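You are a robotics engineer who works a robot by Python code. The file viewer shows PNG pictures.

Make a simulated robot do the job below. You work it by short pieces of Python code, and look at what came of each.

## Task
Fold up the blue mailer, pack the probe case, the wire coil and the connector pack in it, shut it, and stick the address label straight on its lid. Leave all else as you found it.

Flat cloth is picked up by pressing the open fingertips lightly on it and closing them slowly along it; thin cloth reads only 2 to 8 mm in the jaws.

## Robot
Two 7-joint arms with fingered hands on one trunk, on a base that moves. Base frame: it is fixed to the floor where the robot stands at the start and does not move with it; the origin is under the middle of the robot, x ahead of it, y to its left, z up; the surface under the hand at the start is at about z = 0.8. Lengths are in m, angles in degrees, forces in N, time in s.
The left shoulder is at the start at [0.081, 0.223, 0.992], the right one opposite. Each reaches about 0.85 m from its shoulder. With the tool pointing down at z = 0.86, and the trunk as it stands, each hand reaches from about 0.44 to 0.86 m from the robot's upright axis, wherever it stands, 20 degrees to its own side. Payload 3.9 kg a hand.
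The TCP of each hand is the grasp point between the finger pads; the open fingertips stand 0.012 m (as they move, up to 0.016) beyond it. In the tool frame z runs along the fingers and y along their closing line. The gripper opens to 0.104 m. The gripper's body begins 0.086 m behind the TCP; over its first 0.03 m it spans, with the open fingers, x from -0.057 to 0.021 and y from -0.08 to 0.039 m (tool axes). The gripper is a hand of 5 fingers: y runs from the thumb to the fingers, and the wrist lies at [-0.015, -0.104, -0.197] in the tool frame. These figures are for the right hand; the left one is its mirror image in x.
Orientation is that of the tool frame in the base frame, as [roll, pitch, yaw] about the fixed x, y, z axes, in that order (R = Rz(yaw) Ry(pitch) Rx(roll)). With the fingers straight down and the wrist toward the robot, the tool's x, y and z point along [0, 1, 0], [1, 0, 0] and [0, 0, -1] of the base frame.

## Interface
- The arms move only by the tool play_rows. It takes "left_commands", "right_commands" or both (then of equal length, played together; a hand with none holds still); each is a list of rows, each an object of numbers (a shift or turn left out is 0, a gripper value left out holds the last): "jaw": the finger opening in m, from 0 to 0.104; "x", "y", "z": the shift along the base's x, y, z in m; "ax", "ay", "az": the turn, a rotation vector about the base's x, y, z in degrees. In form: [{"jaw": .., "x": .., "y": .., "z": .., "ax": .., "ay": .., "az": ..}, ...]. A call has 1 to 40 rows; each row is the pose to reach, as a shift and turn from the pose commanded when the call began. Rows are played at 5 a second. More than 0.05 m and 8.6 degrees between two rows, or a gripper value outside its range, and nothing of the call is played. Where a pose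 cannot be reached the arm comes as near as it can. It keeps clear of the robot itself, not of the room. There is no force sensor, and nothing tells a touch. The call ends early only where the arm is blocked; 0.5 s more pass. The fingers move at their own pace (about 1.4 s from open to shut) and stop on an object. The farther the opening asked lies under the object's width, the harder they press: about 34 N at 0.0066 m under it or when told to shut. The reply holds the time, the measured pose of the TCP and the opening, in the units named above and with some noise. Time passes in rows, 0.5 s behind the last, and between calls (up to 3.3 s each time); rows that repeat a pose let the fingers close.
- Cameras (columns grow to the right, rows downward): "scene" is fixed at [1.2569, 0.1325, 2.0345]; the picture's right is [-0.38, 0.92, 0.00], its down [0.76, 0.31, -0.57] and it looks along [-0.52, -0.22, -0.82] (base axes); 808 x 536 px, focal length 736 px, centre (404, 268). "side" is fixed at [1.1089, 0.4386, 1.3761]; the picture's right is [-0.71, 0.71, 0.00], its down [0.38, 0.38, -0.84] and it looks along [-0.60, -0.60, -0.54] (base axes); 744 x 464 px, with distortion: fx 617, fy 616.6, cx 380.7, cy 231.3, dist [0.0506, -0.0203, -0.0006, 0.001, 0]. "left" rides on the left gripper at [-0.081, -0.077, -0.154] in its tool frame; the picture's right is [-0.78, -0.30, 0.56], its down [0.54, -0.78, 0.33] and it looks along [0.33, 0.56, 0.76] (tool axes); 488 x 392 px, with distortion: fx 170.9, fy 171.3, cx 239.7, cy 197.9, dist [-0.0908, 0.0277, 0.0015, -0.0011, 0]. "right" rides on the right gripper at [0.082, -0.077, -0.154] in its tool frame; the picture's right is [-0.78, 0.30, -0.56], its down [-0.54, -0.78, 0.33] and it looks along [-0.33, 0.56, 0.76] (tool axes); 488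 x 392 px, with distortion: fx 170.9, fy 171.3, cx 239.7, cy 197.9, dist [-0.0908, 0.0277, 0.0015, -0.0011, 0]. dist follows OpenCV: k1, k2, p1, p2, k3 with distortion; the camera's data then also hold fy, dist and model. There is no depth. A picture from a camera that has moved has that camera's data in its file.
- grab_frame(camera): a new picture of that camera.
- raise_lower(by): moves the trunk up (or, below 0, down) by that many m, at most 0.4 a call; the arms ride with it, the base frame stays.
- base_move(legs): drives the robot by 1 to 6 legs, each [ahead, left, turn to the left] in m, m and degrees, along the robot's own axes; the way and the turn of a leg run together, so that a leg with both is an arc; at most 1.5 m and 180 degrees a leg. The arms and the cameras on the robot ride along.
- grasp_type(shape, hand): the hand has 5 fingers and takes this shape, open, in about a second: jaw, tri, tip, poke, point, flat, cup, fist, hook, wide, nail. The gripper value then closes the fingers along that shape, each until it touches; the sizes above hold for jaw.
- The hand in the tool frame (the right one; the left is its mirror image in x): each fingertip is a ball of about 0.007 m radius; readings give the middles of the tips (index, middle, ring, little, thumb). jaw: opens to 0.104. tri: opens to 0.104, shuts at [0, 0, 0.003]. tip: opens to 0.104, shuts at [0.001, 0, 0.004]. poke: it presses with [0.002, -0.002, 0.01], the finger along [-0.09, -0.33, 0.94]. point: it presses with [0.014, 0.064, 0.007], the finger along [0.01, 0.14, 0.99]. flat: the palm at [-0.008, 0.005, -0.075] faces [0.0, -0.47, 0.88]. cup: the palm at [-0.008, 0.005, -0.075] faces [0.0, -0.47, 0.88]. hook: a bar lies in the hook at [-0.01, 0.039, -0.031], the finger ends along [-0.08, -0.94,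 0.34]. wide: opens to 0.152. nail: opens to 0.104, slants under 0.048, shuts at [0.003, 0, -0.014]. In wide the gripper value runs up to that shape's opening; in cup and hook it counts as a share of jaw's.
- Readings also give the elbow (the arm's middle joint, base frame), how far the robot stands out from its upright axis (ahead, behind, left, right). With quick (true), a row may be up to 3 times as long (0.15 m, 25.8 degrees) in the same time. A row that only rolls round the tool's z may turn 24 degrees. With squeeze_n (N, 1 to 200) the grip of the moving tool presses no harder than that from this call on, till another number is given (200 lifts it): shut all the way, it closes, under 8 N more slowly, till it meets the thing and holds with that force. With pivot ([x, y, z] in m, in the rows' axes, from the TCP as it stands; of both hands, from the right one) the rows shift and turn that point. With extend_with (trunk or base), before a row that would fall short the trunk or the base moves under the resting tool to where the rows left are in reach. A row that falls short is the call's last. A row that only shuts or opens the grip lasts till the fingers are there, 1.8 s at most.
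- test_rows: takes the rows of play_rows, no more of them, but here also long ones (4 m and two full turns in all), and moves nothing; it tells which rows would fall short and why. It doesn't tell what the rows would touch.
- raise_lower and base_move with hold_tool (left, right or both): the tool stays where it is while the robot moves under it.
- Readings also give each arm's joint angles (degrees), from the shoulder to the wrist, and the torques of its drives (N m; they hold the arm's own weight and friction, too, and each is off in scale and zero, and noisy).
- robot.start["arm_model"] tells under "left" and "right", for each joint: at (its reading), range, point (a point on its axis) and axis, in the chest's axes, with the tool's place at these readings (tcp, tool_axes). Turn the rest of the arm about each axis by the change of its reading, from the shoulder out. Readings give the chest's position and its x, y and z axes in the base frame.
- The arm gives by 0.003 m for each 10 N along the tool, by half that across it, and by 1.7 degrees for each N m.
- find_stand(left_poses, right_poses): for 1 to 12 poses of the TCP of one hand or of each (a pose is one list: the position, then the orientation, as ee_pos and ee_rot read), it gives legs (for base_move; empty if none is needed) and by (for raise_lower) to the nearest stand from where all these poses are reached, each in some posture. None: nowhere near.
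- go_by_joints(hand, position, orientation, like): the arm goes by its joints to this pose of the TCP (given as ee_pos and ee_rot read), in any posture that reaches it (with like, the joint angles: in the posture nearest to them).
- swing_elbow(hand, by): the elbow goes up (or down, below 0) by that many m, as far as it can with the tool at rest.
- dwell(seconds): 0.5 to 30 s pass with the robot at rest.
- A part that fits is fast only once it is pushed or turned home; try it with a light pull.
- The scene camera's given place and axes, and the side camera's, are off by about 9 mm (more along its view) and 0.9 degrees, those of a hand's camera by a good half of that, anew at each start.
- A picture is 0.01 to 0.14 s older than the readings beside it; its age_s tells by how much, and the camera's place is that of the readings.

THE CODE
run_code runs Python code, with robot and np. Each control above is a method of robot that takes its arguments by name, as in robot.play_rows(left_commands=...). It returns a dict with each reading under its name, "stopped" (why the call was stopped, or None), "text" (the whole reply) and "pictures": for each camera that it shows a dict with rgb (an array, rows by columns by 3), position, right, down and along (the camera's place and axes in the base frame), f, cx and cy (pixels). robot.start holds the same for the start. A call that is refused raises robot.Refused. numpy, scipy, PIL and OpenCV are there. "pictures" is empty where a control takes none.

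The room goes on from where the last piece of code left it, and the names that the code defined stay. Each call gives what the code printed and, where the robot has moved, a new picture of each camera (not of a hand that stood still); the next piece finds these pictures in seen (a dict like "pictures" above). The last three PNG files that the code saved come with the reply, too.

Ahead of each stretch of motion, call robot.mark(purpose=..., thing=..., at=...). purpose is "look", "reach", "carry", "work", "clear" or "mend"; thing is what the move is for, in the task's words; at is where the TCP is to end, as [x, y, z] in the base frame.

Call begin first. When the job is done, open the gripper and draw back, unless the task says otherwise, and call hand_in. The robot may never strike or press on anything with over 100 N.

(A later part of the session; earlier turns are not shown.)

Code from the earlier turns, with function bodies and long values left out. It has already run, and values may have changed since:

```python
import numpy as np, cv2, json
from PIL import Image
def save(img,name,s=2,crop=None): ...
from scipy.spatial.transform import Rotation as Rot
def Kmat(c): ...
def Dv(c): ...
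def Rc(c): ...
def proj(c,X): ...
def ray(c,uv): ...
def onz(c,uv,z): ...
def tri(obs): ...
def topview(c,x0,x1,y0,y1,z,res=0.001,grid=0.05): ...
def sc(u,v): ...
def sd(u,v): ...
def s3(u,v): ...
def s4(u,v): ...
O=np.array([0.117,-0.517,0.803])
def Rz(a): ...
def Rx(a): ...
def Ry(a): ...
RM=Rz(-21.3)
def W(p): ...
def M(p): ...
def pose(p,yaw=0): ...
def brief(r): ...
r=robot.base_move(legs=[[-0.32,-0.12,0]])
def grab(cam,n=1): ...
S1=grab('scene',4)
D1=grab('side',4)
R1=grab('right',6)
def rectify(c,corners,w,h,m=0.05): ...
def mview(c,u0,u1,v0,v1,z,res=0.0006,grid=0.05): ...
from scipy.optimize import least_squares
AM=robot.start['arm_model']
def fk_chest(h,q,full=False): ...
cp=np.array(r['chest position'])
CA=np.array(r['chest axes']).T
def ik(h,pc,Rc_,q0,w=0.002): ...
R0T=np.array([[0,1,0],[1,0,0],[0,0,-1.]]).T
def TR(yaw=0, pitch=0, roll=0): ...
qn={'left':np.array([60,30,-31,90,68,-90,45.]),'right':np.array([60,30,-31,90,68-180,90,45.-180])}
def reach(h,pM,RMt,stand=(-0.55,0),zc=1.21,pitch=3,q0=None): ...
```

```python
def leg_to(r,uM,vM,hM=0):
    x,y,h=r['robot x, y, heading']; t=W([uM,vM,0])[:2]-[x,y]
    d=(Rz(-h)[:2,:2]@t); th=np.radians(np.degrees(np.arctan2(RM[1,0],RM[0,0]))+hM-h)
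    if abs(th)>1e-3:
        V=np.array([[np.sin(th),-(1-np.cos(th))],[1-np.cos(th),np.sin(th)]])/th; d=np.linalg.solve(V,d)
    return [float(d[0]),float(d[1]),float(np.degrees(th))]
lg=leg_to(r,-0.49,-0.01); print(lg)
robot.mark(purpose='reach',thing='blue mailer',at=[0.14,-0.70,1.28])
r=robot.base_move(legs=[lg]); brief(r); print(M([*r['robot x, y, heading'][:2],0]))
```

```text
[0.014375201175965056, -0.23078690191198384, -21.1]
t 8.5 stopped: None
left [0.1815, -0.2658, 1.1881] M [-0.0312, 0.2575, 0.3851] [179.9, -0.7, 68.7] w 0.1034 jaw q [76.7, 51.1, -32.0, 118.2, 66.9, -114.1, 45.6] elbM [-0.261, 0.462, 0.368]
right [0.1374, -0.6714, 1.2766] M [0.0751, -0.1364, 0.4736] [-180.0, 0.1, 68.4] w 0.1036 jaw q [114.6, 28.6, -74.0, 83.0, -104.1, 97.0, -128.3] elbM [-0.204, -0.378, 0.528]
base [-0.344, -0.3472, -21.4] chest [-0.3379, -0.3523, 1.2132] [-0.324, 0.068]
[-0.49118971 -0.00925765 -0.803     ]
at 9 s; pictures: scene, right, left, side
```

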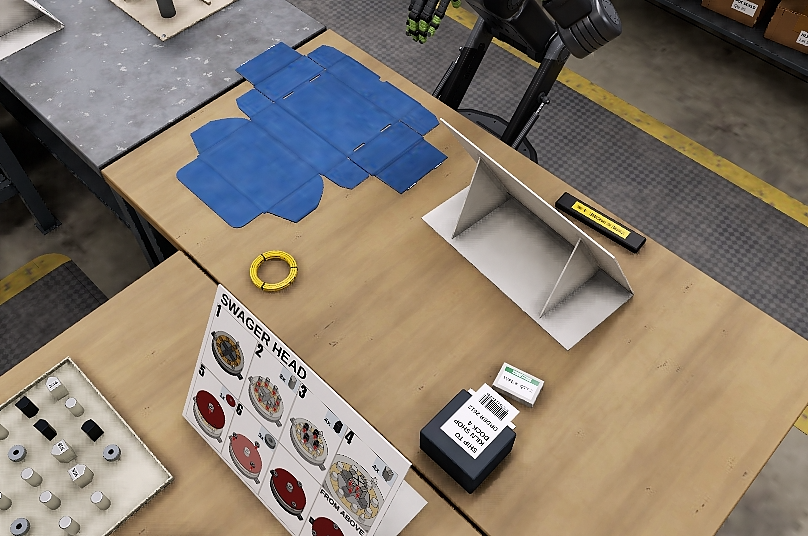

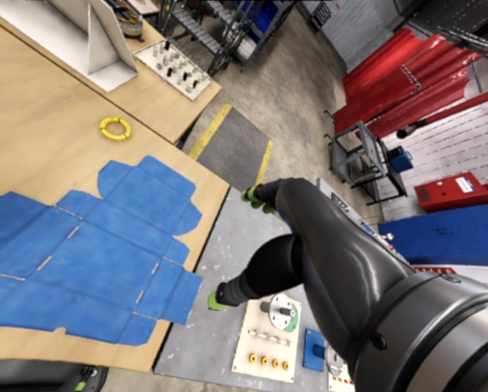

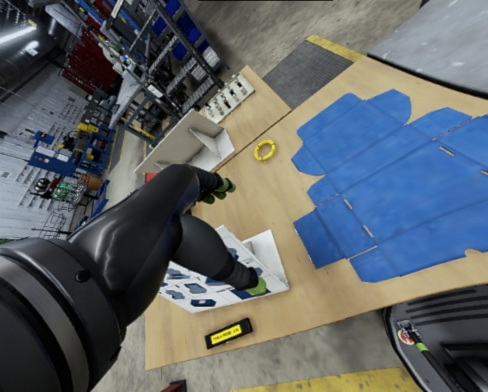

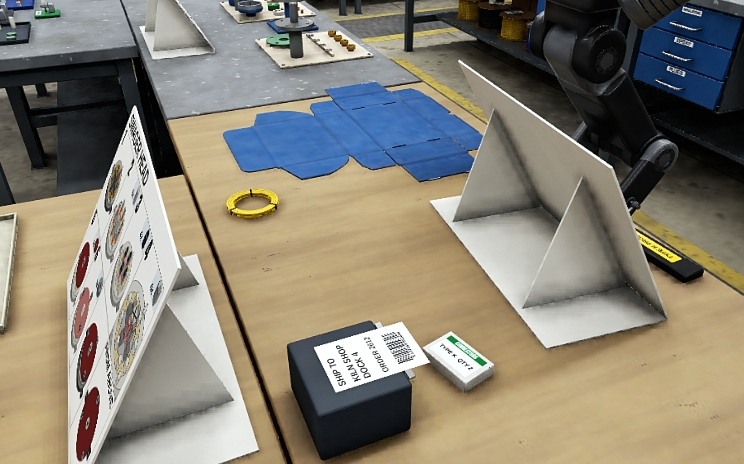

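```python
from scipy.spatial.transform import Slerp
def eulR(e): return Rot.from_euler('xyz',e,degrees=True).as_matrix()
CMD={}
def meas(h,rr=None):
    rr=rr or r; return np.array(rr[h+'_ee_pos']),eulR(rr[h+'_ee_rot'])
def sync(hs=('left','right')):
    for h in hs:
        p,R=meas(h); CMD[h]=[p,R,CMD[h][2] if h in CMD else 0.104]
sync()
def cur(h): return M(CMD[h][0]),RM.T@CMD[h][1],CMD[h][2]
def seg_n(a,b,step,ang):
    d=np.linalg.norm(b[0]-a[0]); t=np.degrees(Rot.from_matrix(b[1]@a[1].T).magnitude())
    return max(1,int(np.ceil(max(d/step,t/ang)-1e-6)))
def interp(a,b,n):
    rv=Rot.from_matrix(b[1]@a[1].T).as_rotvec()
    return [(a[0]+(b[0]-a[0])*i/n,Rot.from_rotvec(rv*i/n).as_matrix()@a[1],a[2]+(b[2]-a[2])*i/n) for i in range(1,n+1)]
def path(h,wps,step=0.035,ang=8.0,start=None):
    # wps: (pM,RM or None,jaw or None[,step or -n])
    a=start or cur(h); out=[]
    for w in wps:
        b=(np.array(w[0],float) if w[0] is not None else a[0],w[1] if len(w)>1 and w[1] is not None else a[1],w[2] if len(w)>2 and w[2] is not None else a[2])
        s=w[3] if len(w)>3 else step
        n=max(-s,seg_n(a,b,0.048,8.4)) if s<0 else seg_n(a,b,s,ang)
        out+=interp(a,b,int(n)); a=b
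    return out
def torows(h,ps):
    p0,R0_,j0=CMD[h]; rows=[]
    for p,R,j in ps:
        d=W(p)-p0; rv=np.degrees(Rot.from_matrix(RM@R@R0_.T).as_rotvec())
        rows.append(dict(x=float(d[0]),y=float(d[1]),z=float(d[2]),ax=float(rv[0]),ay=float(rv[1]),az=float(rv[2]),jaw=float(max(0,j))))
    return rows
def pad(L,R):
    n=max(len(L or []),len(R or []))
    return (L+[L[-1]]*(n-len(L)) if L else None),(R+[R[-1]]*(n-len(R)) if R else None)
def test(L=None,R=None):
    L,R=pad(L,R); kw={}
    n=len(L or R); idx=np.unique(np.linspace(0,n-1,min(n,40)).round().astype(int))
    if L: kw['left_commands']=torows('left',[L[i] for i in idx])
    if R: kw['right_commands']=torows('right',[R[i] for i in idx])
    t=robot.test_rows(**kw)['text']; print(t); return t
def play(L=None,R=None,show=True,**k):
    global r
    L,R=pad(L,R); n=len(L or R)
    for s in range(0,n,40):
        kw=dict(k)
        if L: kw['left_commands']=torows('left',L[s:s+40])
        if R: kw['right_commands']=torows('right',R[s:s+40])
        r=robot.play_rows(**kw)
        for h,ps in(('left',L),('right',R)):
            if ps:
                e=ps[s:s+40][-1]; CMD[h]=[W(e[0]),RM@e[1],e[2]]
        if r['stopped']:
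            print('STOPPED',r['text'][:900]); break
    if show: status()
    return r
def status():
    print('t',r.get('time'),'stopped:',r['stopped'])
    for h in('left','right'):
        p,R=meas(h)
        print(h,'M',np.round(M(p),4).tolist(),'err mm',np.round((p-CMD[h][0])@RM*1000,1).tolist(),'deg',np.round(np.degrees(Rot.from_matrix(R@CMD[h][1].T).as_rotvec())@RM,1).tolist(),'w',r[h+'_grip_width'],r[h+'_shape'],'q',np.round(r[h+'_joint angles']).astype(int).tolist(),'tau',r[h+'_joint torques'],'elb',np.round(M(r[h+'_elbow']),2).tolist())
def tips(h,rr=None):
    rr=rr or r; p,R=meas(h,rr); return M(p+np.array(rr[h+'_fingertips'])@R.T)
def mark(purpose,thing,pM): robot.mark(purpose=purpose,thing=thing,at=[float(x) for x in np.round(W(pM),3)])
def gbj(h,pM,Rm,like=None):
    global r
    e=Rot.from_matrix(RM@Rm).as_euler('xyz',degrees=True)
    kw=dict(hand=h,position=[float(x) for x in W(pM)],orientation=[float(x) for x in e])
    if like is not None: kw['like']=[float(x) for x in like]
    r=robot.go_by_joints(**kw); CMD[h]=[W(pM),RM@Rm,CMD[h][2]]; status()
S2=grab('scene',2);D2=grab('side',2);L2=grab('left',4);R2=grab('right',4); r2=r
q,e,a=reach('right',[-0.14,-0.04,0.12],TR(0),stand=(-0.49,-0.01)); print(q,e,a)
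Lp=path('left',[([0.01,0.10,0.12],TR(-80),0.04)])
test(L=Lp)
```

```text
[  42.49842289   20.59704301  -71.74653897  132.86685247   16.11592517
 -115.           79.29663775] 9.432526533885176e-06 0.002035772961491899
every row is in reach
left fingertips at the last pose, as now bent (base frame): [[0.144, -0.483, 0.918], [0.16, -0.487, 0.917], [0.176, -0.492, 0.921], [0.192, -0.492, 0.94], [0.172, -0.369, 0.919]]
at 9 s; pictures: scene, side
```

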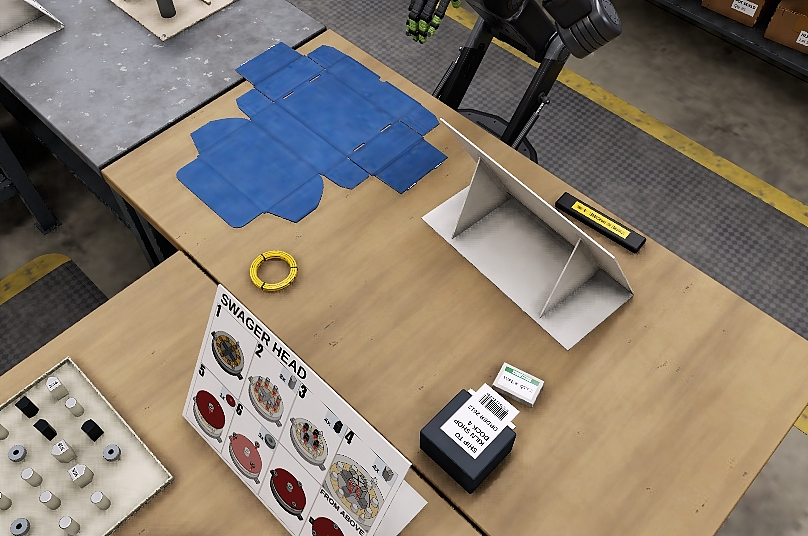

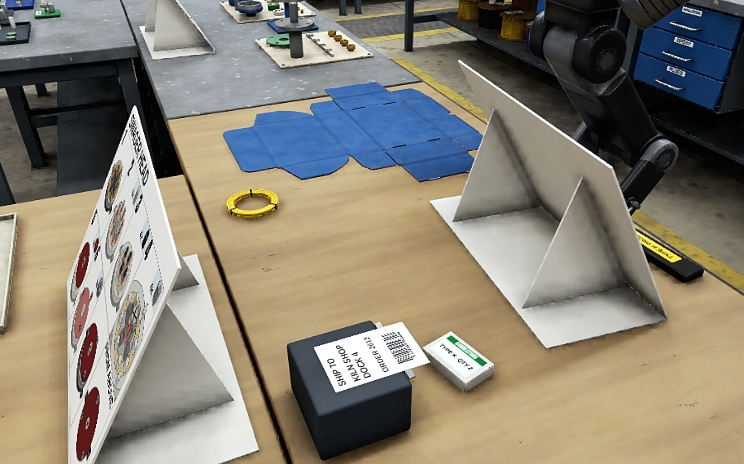

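```python
q,e,a=reach('right',[-0.11,-0.08,0.11],TR(0),stand=(-0.49,-0.01)); print(q,e,a)
mark('reach','blue mailer',[-0.11,-0.08,0.11])
gbj('right',[-0.11,-0.08,0.11],TR(0),like=q)
r=robot.grasp_type(shape='nail',hand='right'); print(r['right_fingertips'],r['right_grip_width'])
mark('reach','blue mailer',[0.01,0.10,0.12])
Lp=path('left',[([0.01,0.10,0.12],TR(-80),0.04)])
Rp=path('right',[([-0.11,-0.08,0.10],TR(0),0.04,-len(Lp))])
play(Lp,Rp); print(r['right_fingertips'],r['left_fingertips'])
```

```text
[  38.49957741   28.34677561  -64.68951252  131.94789208   16.74838838
 -107.13147777   71.99337259] 8.017689767165898e-06 0.0018394871364833417
t 14.4 stopped: None
left M [-0.0311, 0.2598, 0.3822] err mm [0.0, 2.4, -2.9] deg [0.4, 0.2, 0.1] w 0.1034 jaw q [77, 51, -32, 118, 66, -114, 45] tau [9.78, 1.66, 4.24, -0.23, -0.71, 0.48, 0.05] elb [-0.26, 0.46, 0.37]
right M [-0.1103, -0.0804, 0.1102] err mm [-0.3, -0.4, 0.2] deg [-0.1, 0.1, -0.3] w 0.1036 jaw q [42, 27, -63, 133, 15, -109, 70] tau [10.47, -1.07, 4.38, 4.68, -0.48, 0.24, -0.08] elb [-0.27, -0.37, 0.18]
[[-0.0006, 0.0571, 0.0019], [-0.0089, -0.0028, -0.0427], [-0.0254, -0.0075, -0.0499], [-0.0366, -0.0088, -0.0557], [-0.0003, -0.0587, 0.002]] 0.0978
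t 19.0 stopped: None
left M [0.0094, 0.0991, 0.1167] err mm [-0.6, -0.9, -3.3] deg [-0.2, -0.4, -0.1] w 0.0403 jaw q [54, 36, -50, 94, 82, -75, -37] tau [11.46, 2.05, 5.69, 3.16, 0.43, 0.53, 0.08] elb [-0.25, 0.39, 0.25]
right M [-0.1101, -0.0807, 0.1006] err mm [-0.1, -0.7, 0.6] deg [0.0, 0.1, -0.3] w 0.0406 nail q [41, 28, -64, 133, 14, -108, 70] tau [11.25, -0.97, 4.87, 4.7, -0.22, 0.31, -0.16] elb [-0.28, -0.37, 0.18]
[[0.0023, 0.0271, -0.0145], [-0.0091, -0.004, -0.0474], [-0.0249, -0.0069, -0.0553], [-0.0374, -0.0077, -0.0616], [0.001, -0.0283, -0.0148]] [[-0.0067, 0.0273, 0.0037], [0.0109, 0.0274, 0.0042], [0.0273, 0.0285, -0.0004], [0.0427, 0.03, -0.0127], [0.0003, -0.0269, 0.0037]]
at 19 s; pictures: scene, right, left, side
```

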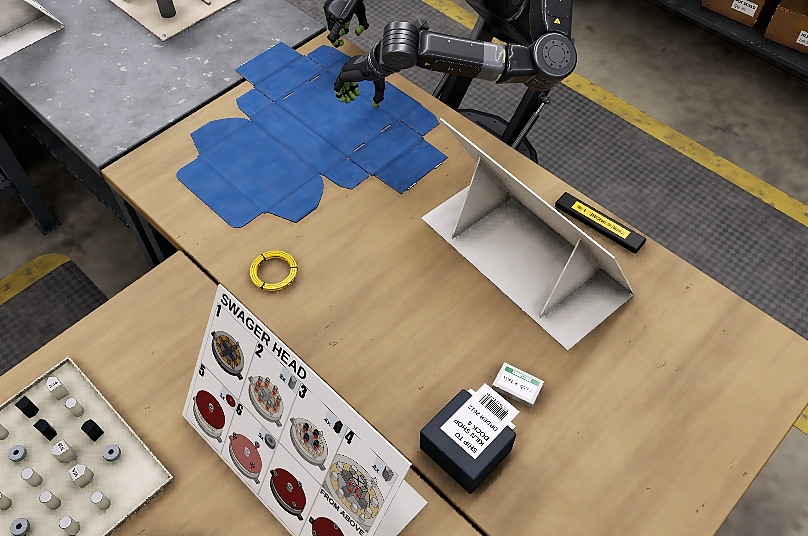

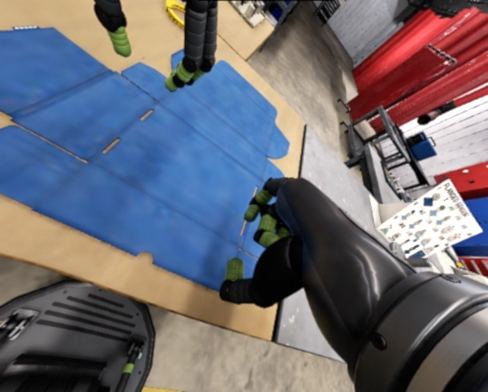

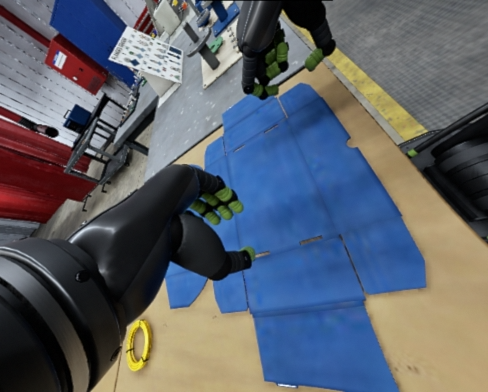

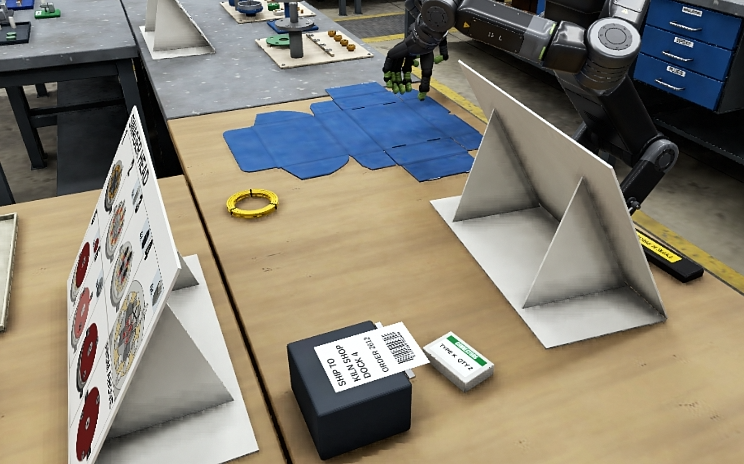

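```python
from scipy.ndimage import map_coordinates
r3=r;S3=grab('scene',3);D3=grab('side',3);L3=grab('left',4);R3=grab('right',4)
CAL={k:np.zeros(6) for k in('scene','side','left','right')}
def fix(c,name,d=None):
    d=CAL[name] if d is None else d
    R=Rc(c); c2=dict(c); c2['position']=c['position']+R.T@d[:3]
    R2=Rot.from_rotvec(d[3:]).as_matrix()@R; c2['right'],c2['down'],c2['along']=R2; return c2
# edges of the left half (u,v), blue on the inner side
E0=[((-0.158,0.02),(-0.158,0.12)),((-0.157,0.135),(-0.154,0.175)),((-0.135,0.202),(-0.09,0.202)),((-0.079,0.218),(-0.0755,0.285)),((-0.02,0.290),(0.02,0.290)),
    ((0.0755,0.285),(0.079,0.218)),((0.09,0.202),(0.135,0.202)),((0.154,0.175),(0.157,0.15)),((0.232,0.187),(0.283,0.187)),((0.292,0.18),(0.31,0.128)),((0.325,0.114),(0.37,0.114)),((0.389,0.09),(0.389,0.0))]
VIEWS=[('scene',S1),('side',D1),('right',R1),('left',L2),('right',R2),('left',L3),('right',R3)]
def edgepts(x,n=12):
    out=[];nr=[]
    for i,(a,b) in enumerate(E0):
        a=np.array(a);b=np.array(b);t=(b-a)/np.linalg.norm(b-a);nn=np.array([-t[1],t[0]])
        off=np.linspace(x[4+2*i],x[5+2*i],n)
        p=a+np.linspace(0,1,n)[:,None]*(b-a)+off[:,None]*nn
        for s in(1,-1): out.append(p*[1,s]); nr.append(np.tile(nn*[1,s],(n,1)))
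    out=np.vstack(out);nr=np.vstack(nr); R=Rz(x[2])[:2,:2]
    return W(np.c_[out@R.T+x[:2],np.full(len(out),x[3])]),np.c_[nr@R.T,np.zeros(len(nr))]@RM.T
NB=4+2*len(E0); names=['scene','side','left','right']
xb=np.zeros(NB+24); xb[1]=-0.005
def findedges(x,rng):
    obs=[]
    P_,N_=edgepts(x)
    for nm,c in VIEWS:
        k=NB+6*names.index(nm); cc=fix(c,nm,x[k:k+6]); uv=proj(cc,P_); 
        T_=np.cross(N_,[0,0,1]); t=proj(cc,P_+T_*1e-3)-uv; t/=np.linalg.norm(t,axis=1,keepdims=True)+1e-12; n=np.c_[-t[:,1],t[:,0]]
        n*=np.sign(((proj(cc,P_+N_*1e-3)-uv)*n).sum(1))[:,None]
        im=c['rgb'].astype(float); bl=im[...,2]-im[...,0]; lum=im.mean(2); s=np.arange(-rng-2.5,rng+2.51,0.25); o=[]
        H_,W_=bl.shape
        for i in range(len(uv)):
            if not(8<uv[i,0]<W_-8 and 8<uv[i,1]<H_-8): continue
            q=uv[i]+s[:,None]*n[i]; b=map_coordinates(bl,[q[:,1],q[:,0]],order=1,mode='nearest'); l=map_coordinates(lum,[q[:,1],q[:,0]],order=1,mode='nearest')
            g=b[:-20]-b[20:]; j=np.argmax(b[6:-14]-b[14:-6])
            if b[j]<45 or b[j+20]>18 or l[j+20]<95: continue
            mid=(b[j]+b[j+20])/2; seg=b[j:j+21]; m=np.where((seg[:-1]>=mid)&(seg[1:]<mid))[0]
            if len(m)==0: continue
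            m=m[0]; ss=s[j+m]+0.25*(seg[m]-mid)/(seg[m]-seg[m+1]); o.append([i,*(uv[i]+ss*n[i]),*n[i]])
        obs.append(np.array(o))
    return obs
def resid(x,obs,per=False):
    P_,_=edgepts(x); out=[]
    for (nm,c),o in zip(VIEWS,obs):
        k=NB+6*names.index(nm); uv=proj(fix(c,nm,x[k:k+6]),P_[o[:,0].astype(int)])
        out.append(((uv-o[:,1:3])*o[:,3:5]).sum(1))
    if per: return out
    sg=np.r_[[0.009]*3,[0.016]*3,[0.009]*3,[0.016]*3,[0.004]*3,[0.008]*3,[0.004]*3,[0.008]*3]
    return np.r_[np.concatenate(out),x[NB:]/sg*1.5,x[4:NB]/0.005]
for rng in(7,5,3,2,2):
    obs=findedges(xb,rng); xb=least_squares(resid,xb,args=(obs,),loss='soft_l1',f_scale=0.7,x_scale=0.001).x
    print([(len(o),round(float(np.median(abs(o))),2)) for o in resid(xb,obs,True)])
print('pose',xb[:4]); print(np.round(xb[4:NB]*1000,1)); print(np.round(xb[NB:].reshape(4,6)*[1000,1000,1000,57.3,57.3,57.3],2))
save(R3['rgb'],'a.png',5,(160,150,340,330)); save(L3['rgb'],'b.png',6,(200,0,380,120))
```

```text
[(283, 0.08), (274, 0.09), (193, 0.13), (203, 0.1), (231, 0.21), (174, 0.13), (137, 0.2)]
[(283, 0.07), (273, 0.08), (197, 0.11), (216, 0.06), (231, 0.16), (176, 0.07), (151, 0.19)]
[(283, 0.07), (270, 0.07), (197, 0.12), (216, 0.07), (231, 0.15), (176, 0.07), (149, 0.19)]
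[(283, 0.07), (270, 0.07), (197, 0.12), (216, 0.07), (231, 0.15), (177, 0.07), (149, 0.19)]
[(283, 0.07), (270, 0.07), (197, 0.12), (216, 0.07), (231, 0.15), (177, 0.07), (149, 0.19)]
pose [ 0.00446531 -0.01639675 -0.07576985  0.00045591]
[ 1.5  1.3 -0.   0.2  3.4  3.3 -0.6  0.4  2.1  2.   0.5 -0.9  2.8  2.9
  0.4 -0.7  1.   1.3 -0.5 -0.1  1.1  0.7  2.3  2.3]
[[ -0.38  -0.44   2.15  -0.2    0.45   0.29]
 [ -5.17  -5.07  -5.38   0.16   0.31  -0.03]
 [  0.55  -1.96   1.79   0.81  -0.05   0.33]
 [  7.7  -12.93   4.32   0.36   0.26  -0.17]]
at 19 s; pictures: a.png, b.png
```

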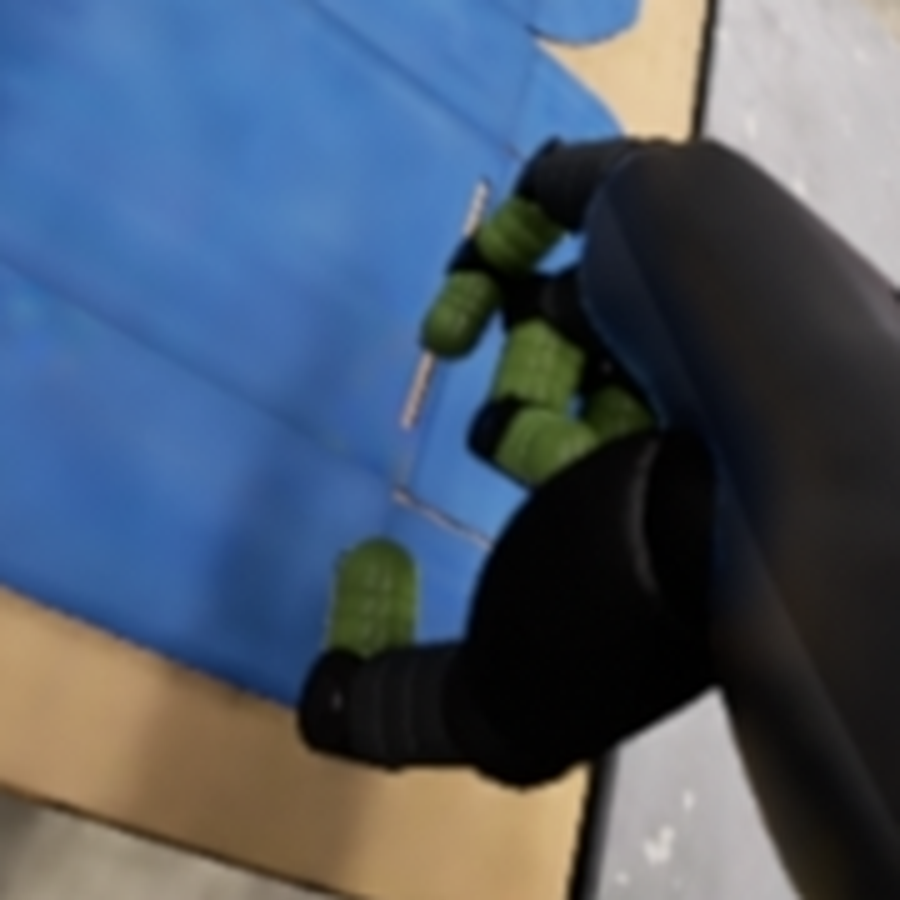

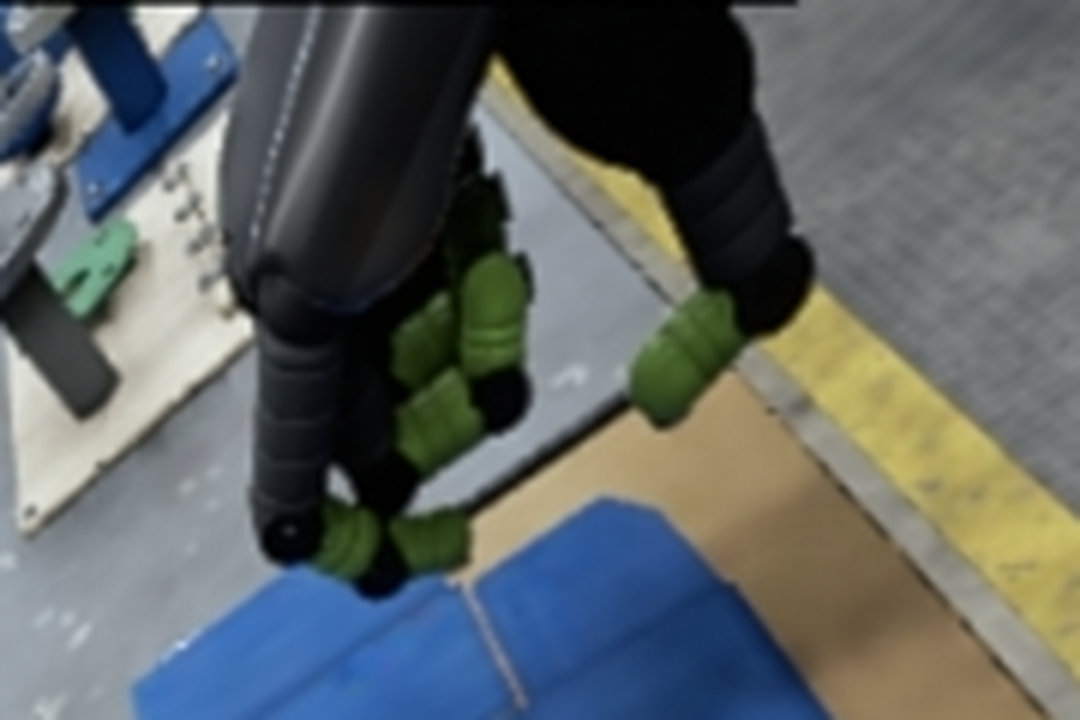

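```python
for i,n in enumerate(names): CAL[n]=xb[NB+6*i:NB+6*i+6].copy()
def over(c,name,pts=None,lines=None,s=4,crop=None,raw=False,rad=None,gamma=1.0):
    cc=c if raw else fix(c,name); img=c['rgb']; x0,y0=0,0
    if gamma!=1: img=(255*(img/255.)**gamma).astype(np.uint8)
    if crop: x0,y0=crop[:2]; img=img[crop[1]:crop[3],crop[0]:crop[2]]
    im=np.array(Image.fromarray(img).resize((int(img.shape[1]*s),int(img.shape[0]*s)),Image.LANCZOS))
    f=lambda uv:((uv-[x0,y0]+.5)*s-.5)
    if pts is not None:
        for p in np.atleast_2d(pts):
            uv=proj(cc,W(p))[0]
            if uv[0]<-900: continue
            q=tuple(int(round(t)) for t in f(uv)); cv2.circle(im,q,2,(255,0,0),-1)
            if rad:
                d=W(p)-cc['position']; e=np.cross(d,[0.3,0.2,1]); e/=np.linalg.norm(e); g=np.cross(d,e); g/=np.linalg.norm(g); a=np.linspace(0,2*np.pi,30)[:,None]
                cv2.polylines(im,[np.round(f(proj(cc,W(p)+rad*(e*np.cos(a)+g*np.sin(a))))).astype(np.int32)],True,(255,0,0),1)
    for L_ in lines or []:
        L_=np.array(L_); pp=np.vstack([np.linspace(L_[i],L_[i+1],12) for i in range(len(L_)-1)]); uv=proj(cc,W(pp))
        for i in range(len(uv)-1):
            if uv[i,0]>-900 and uv[i+1,0]>-900 and abs(uv[i:i+2]).max()<3000: cv2.line(im,tuple(np.round(f(uv[i])).astype(int).tolist()),tuple(np.round(f(uv[i+1])).astype(int).tolist()),(255,255,0),1,cv2.LINE_AA)
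    return im
def out(im,name): Image.fromarray(im).save(name)
T=np.vstack([tips('left'),tips('right')])
out(np.hstack([over(R3,'right',T,s=4,crop=(90,0,300,320),rad=0.007),over(R3,'right',T,s=4,crop=(90,0,300,320),rad=0.007,raw=True)]),'a.png')
out(np.hstack([over(L3,'left',T,s=4,crop=(160,0,370,300),rad=0.007),over(L3,'left',T,s=4,crop=(160,0,370,300),rad=0.007,raw=True)]),'b.png')
out(np.hstack([over(S3,'scene',T,s=7,crop=(310,0,400,120),rad=0.007),over(D3,'side',T,s=7,crop=(360,0,460,120),rad=0.007)]),'c.png')
```

```text
at 19 s; pictures: a.png, b.png, c.png
```

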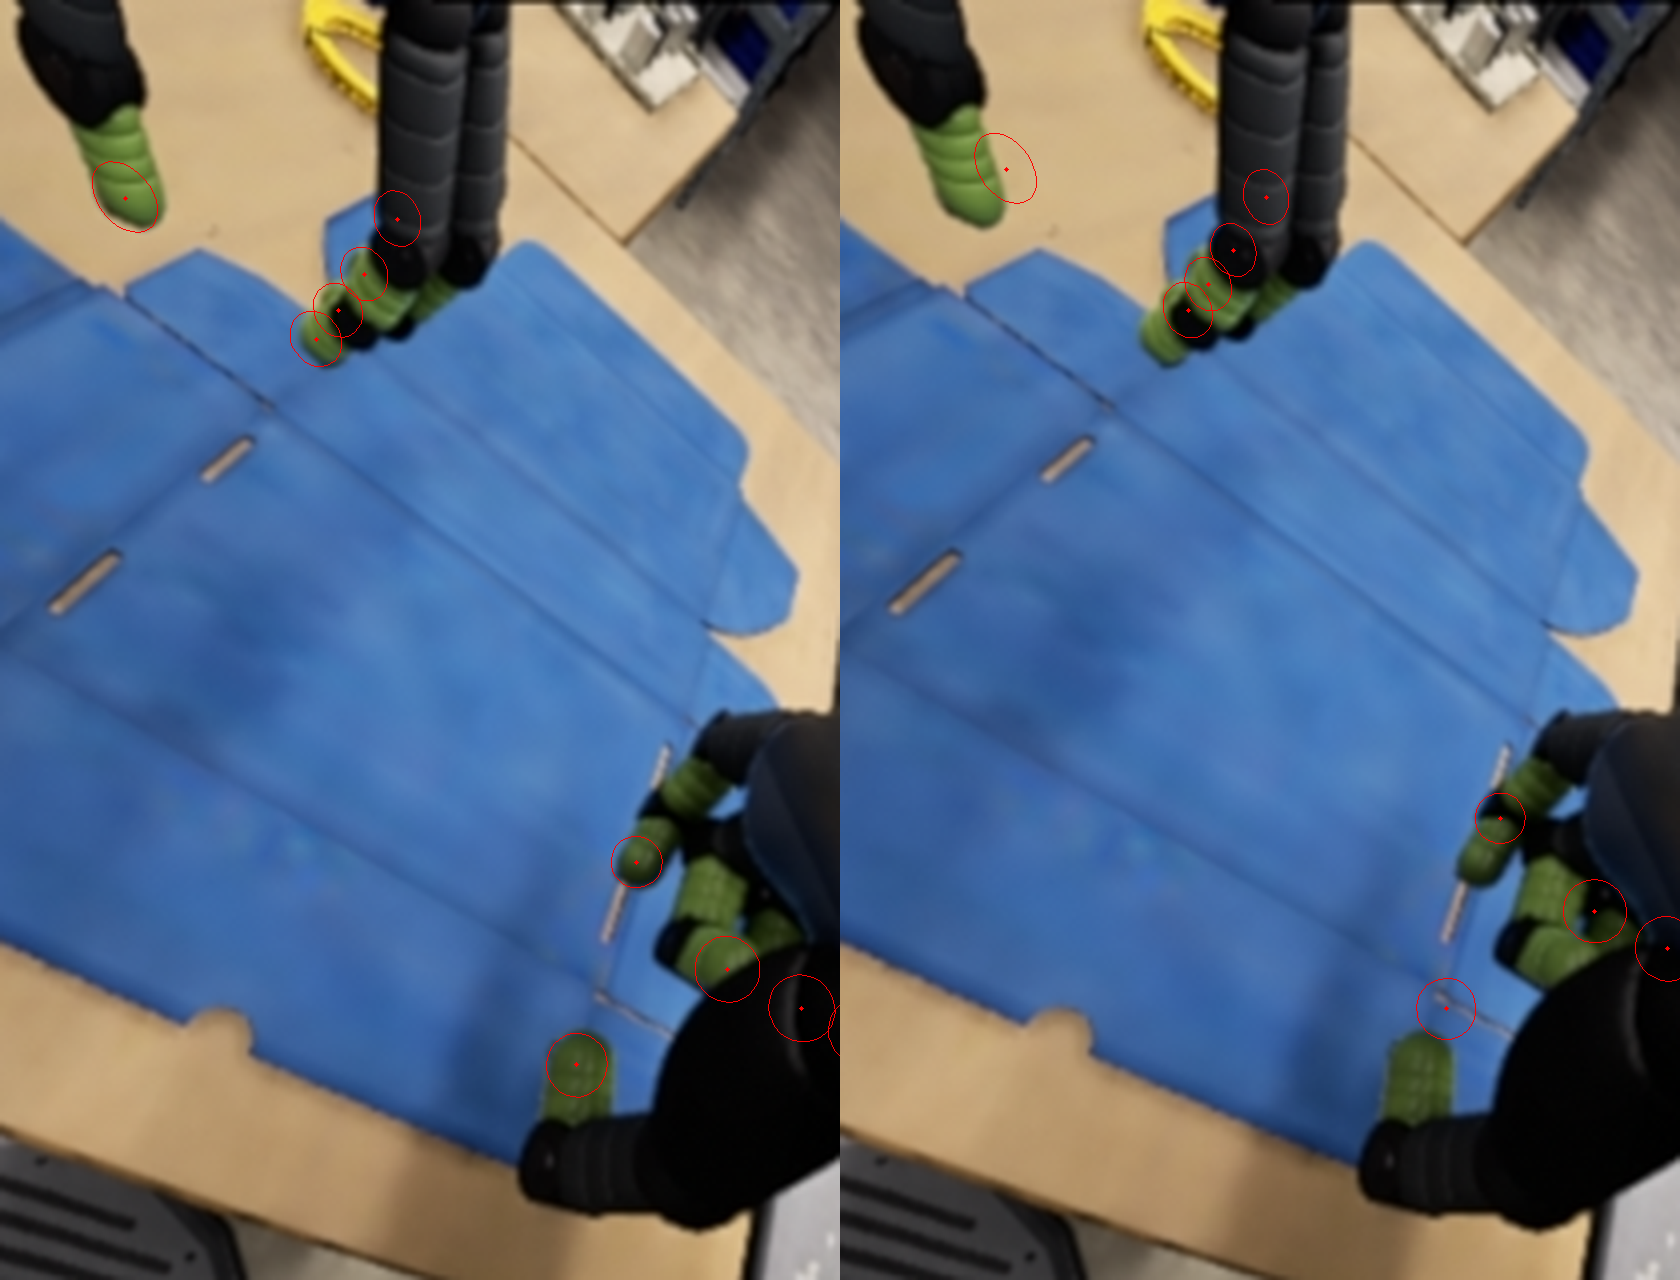

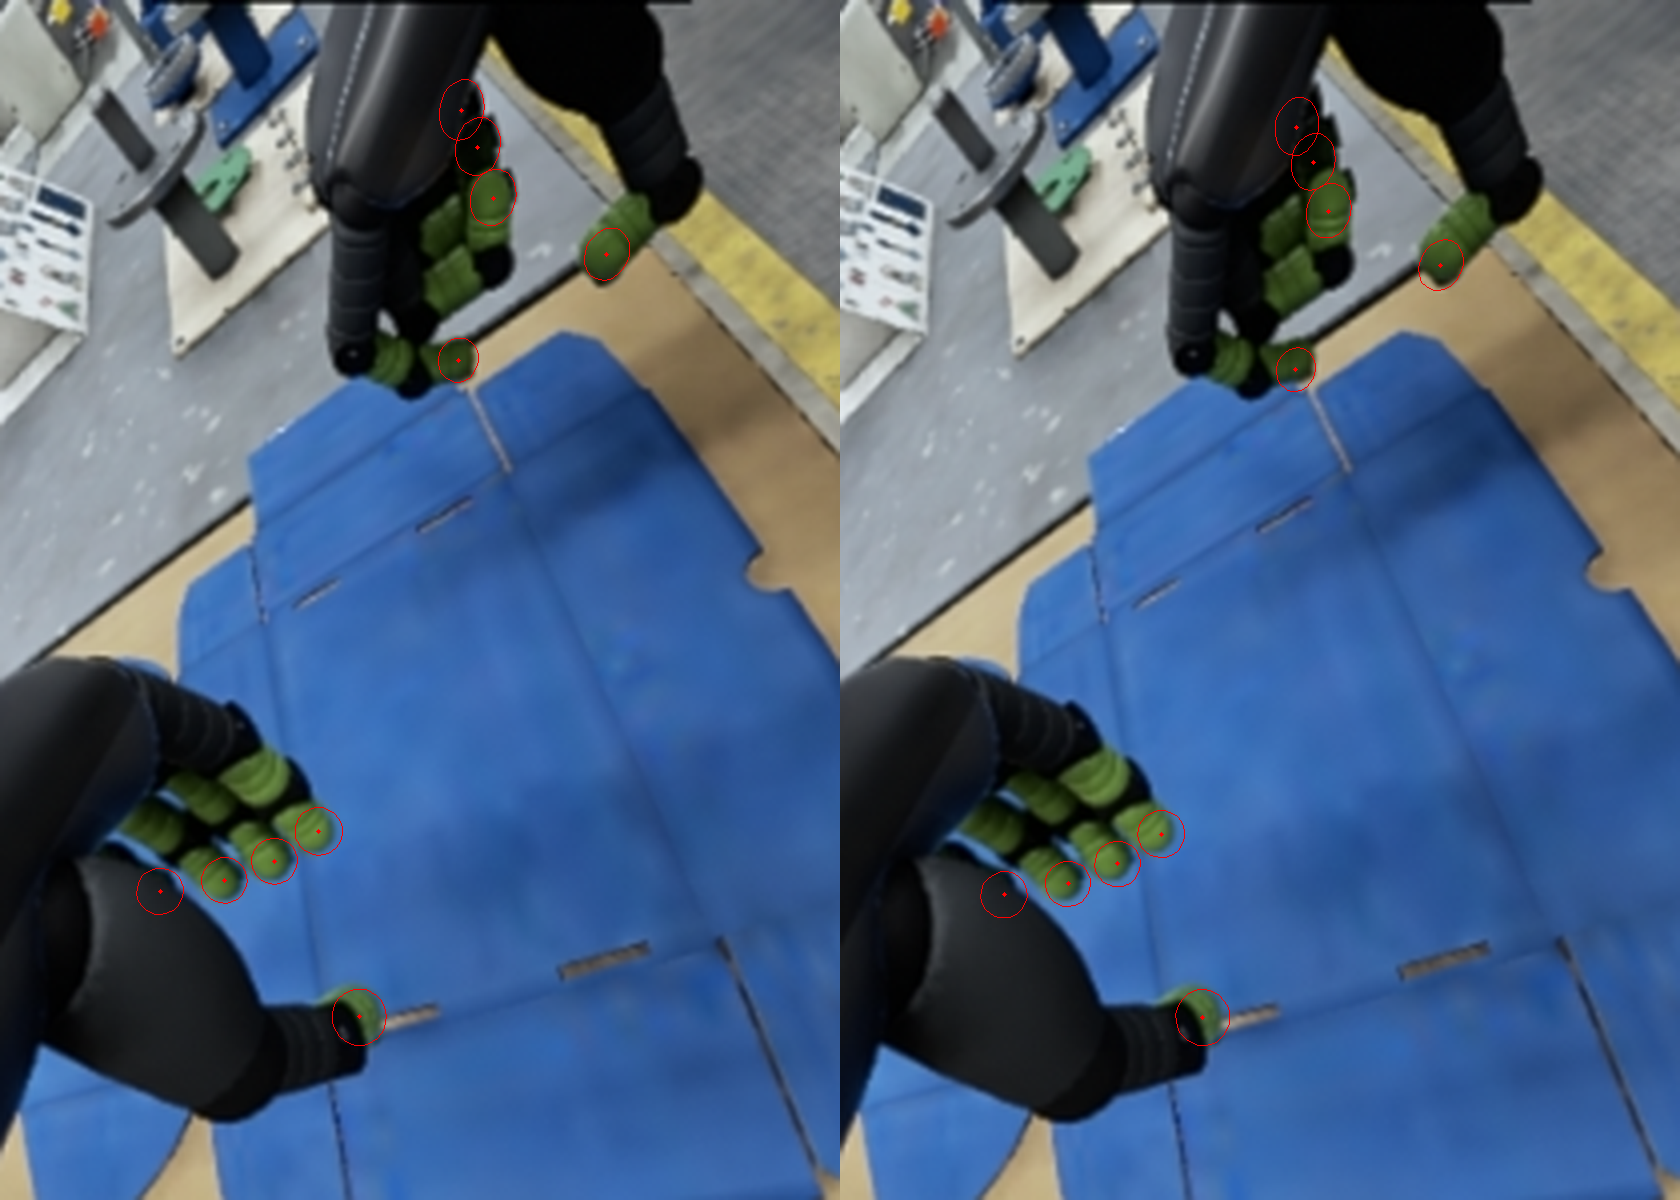

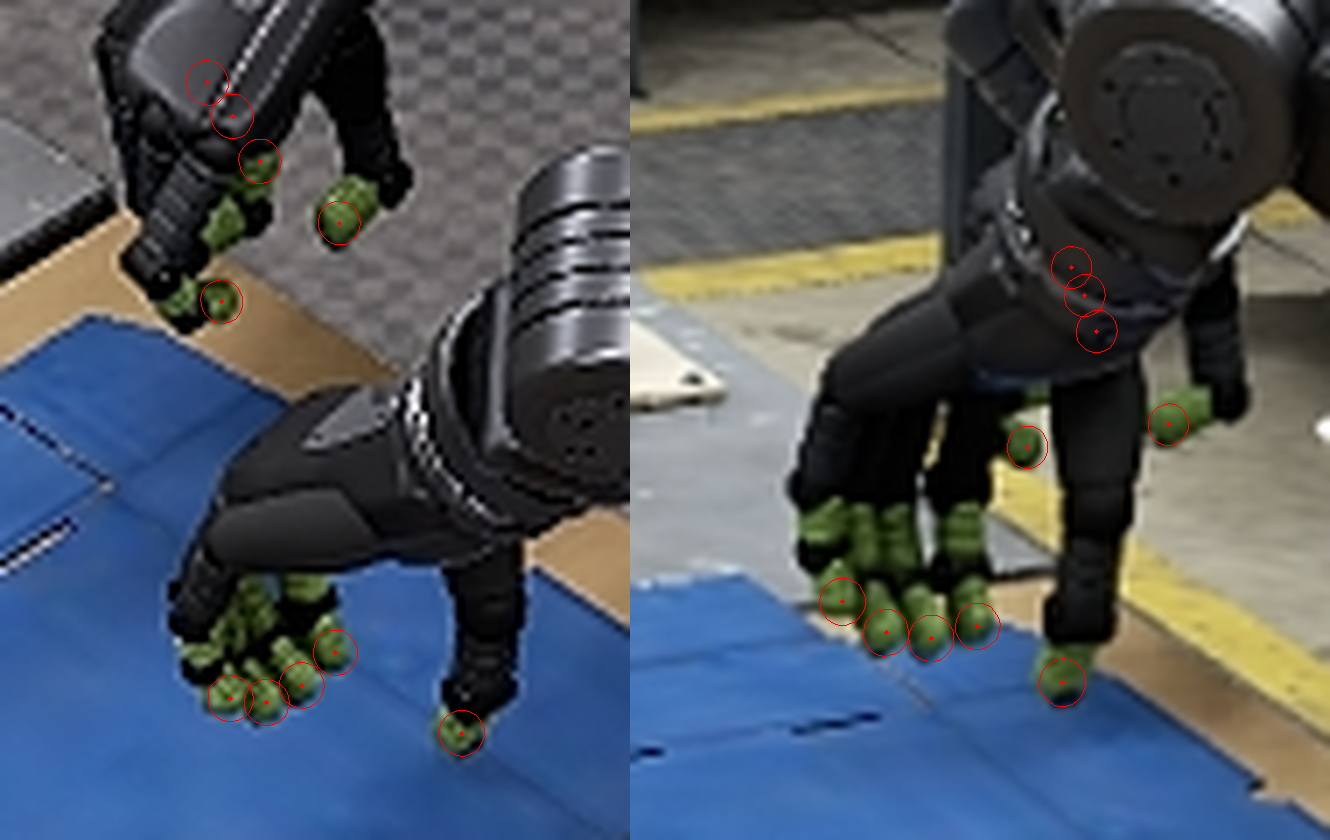

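```python
O=W([xb[0],xb[1],0]); RM=Rz(-21.3+xb[2]); print(O)
sync(['left'])
def at_tip(p,R,t): return np.array(p,float)-R@np.array(t)
TH_N=np.array([0.001,-0.0283,-0.0148]); IX_N=np.array([0.0023,0.0271,-0.0145])
Rr=TR(0,5)
mark('reach','blue mailer',at_tip([-0.176,-0.04,0.008],Rr,TH_N))
Lp=path('left',[([0.005,0.075,0.03],TR(-80),0.04),([0.005,0.075,0.015],None,None,0.015),([0.005,0.075,0.0105],None,None,0.005)])
Rp=path('right',[(at_tip([-0.176,-0.04,0.028],Rr,TH_N),Rr,0.04),(at_tip([-0.176,-0.04,0.012],Rr,TH_N),None,None,0.016),(at_tip([-0.176,-0.04,0.007],Rr,TH_N),None,None,0.005)])
play(Lp,Rp); print(np.round(tips('left'),4),np.round(tips('right'),4),r['right_fingertips'],r['left_fingertips'])
```

```text
[ 0.11520415 -0.53389874  0.803     ]
t 20.4 stopped: None
left M [0.0024, 0.0744, 0.0123] err mm [-2.6, -0.6, 1.8] deg [0.3, 0.4, 0.2] w 0.0403 jaw q [47, 29, -55, 85, 74, -65, -42] tau [12.43, 0.45, 5.29, 4.02, 0.57, 0.44, 0.01] elb [-0.26, 0.37, 0.21]
right M [-0.147, -0.042, -0.0045] err mm [-0.5, -1.0, 0.8] deg [0.1, 0.2, -0.0] w 0.0406 nail q [29, 28, -77, 124, -9, -94, 78] tau [8.41, -1.16, 3.61, 6.35, -0.34, 0.22, -0.18] elb [-0.34, -0.35, 0.14]
[[ 0.0006  0.0464  0.0084]
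 [ 0.018   0.0494  0.0079]
 [ 0.0344  0.0512  0.0124]
 [ 0.0499  0.0523  0.0246]
 [-0.002   0.101   0.0088]] [[-0.1212 -0.0397  0.0122]
 [-0.155  -0.0512  0.0424]
 [-0.1585 -0.067   0.05  ]
 [-0.1599 -0.0795  0.0562]
 [-0.1765 -0.041   0.0079]] [[0.0023, 0.0271, -0.0145], [-0.0091, -0.004, -0.0474], [-0.0249, -0.0069, -0.0553], [-0.0374, -0.0077, -0.0616], [0.001, -0.0283, -0.0148]] [[-0.0067, 0.0273, 0.0037], [0.0109, 0.0274, 0.0042], [0.0273, 0.0285, -0.0004], [0.0427, 0.03, -0.0127], [0.0003, -0.0269, 0.0037]]
at 20 s; pictures: scene, right, left, side
```

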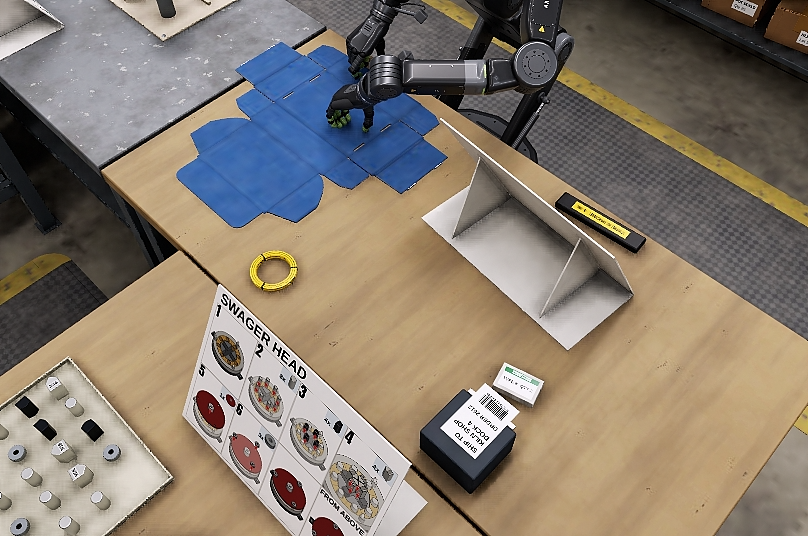

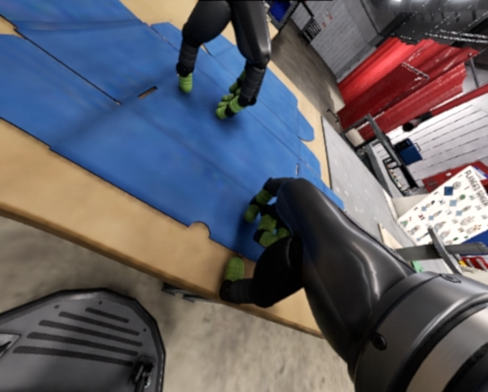

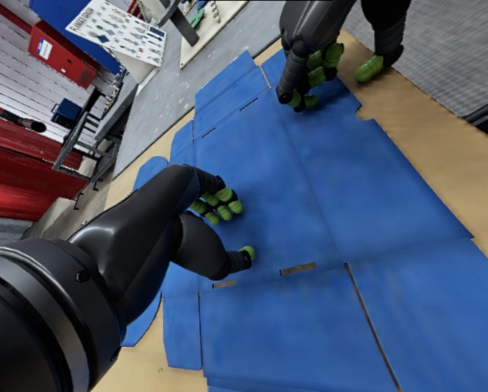

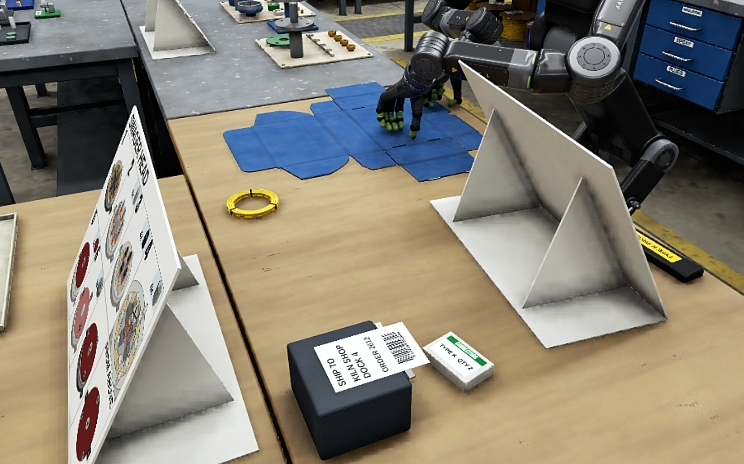

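```python
g=robot.grab_frame(camera='left'); print(g['text'])
def snap(n=2,cams=('scene','side','left','right')):
    global C
    C={k:grab(k,n) for k in cams}; return C
snap()
out(over(C['left'],'left',s=8,crop=(270,30,420,150),gamma=0.7),'a.png')
out(over(C['right'],'right',s=8,crop=(160,190,310,310),gamma=0.7),'b.png')
```

```text
taken
at 20 s; pictures: a.png, b.png
```

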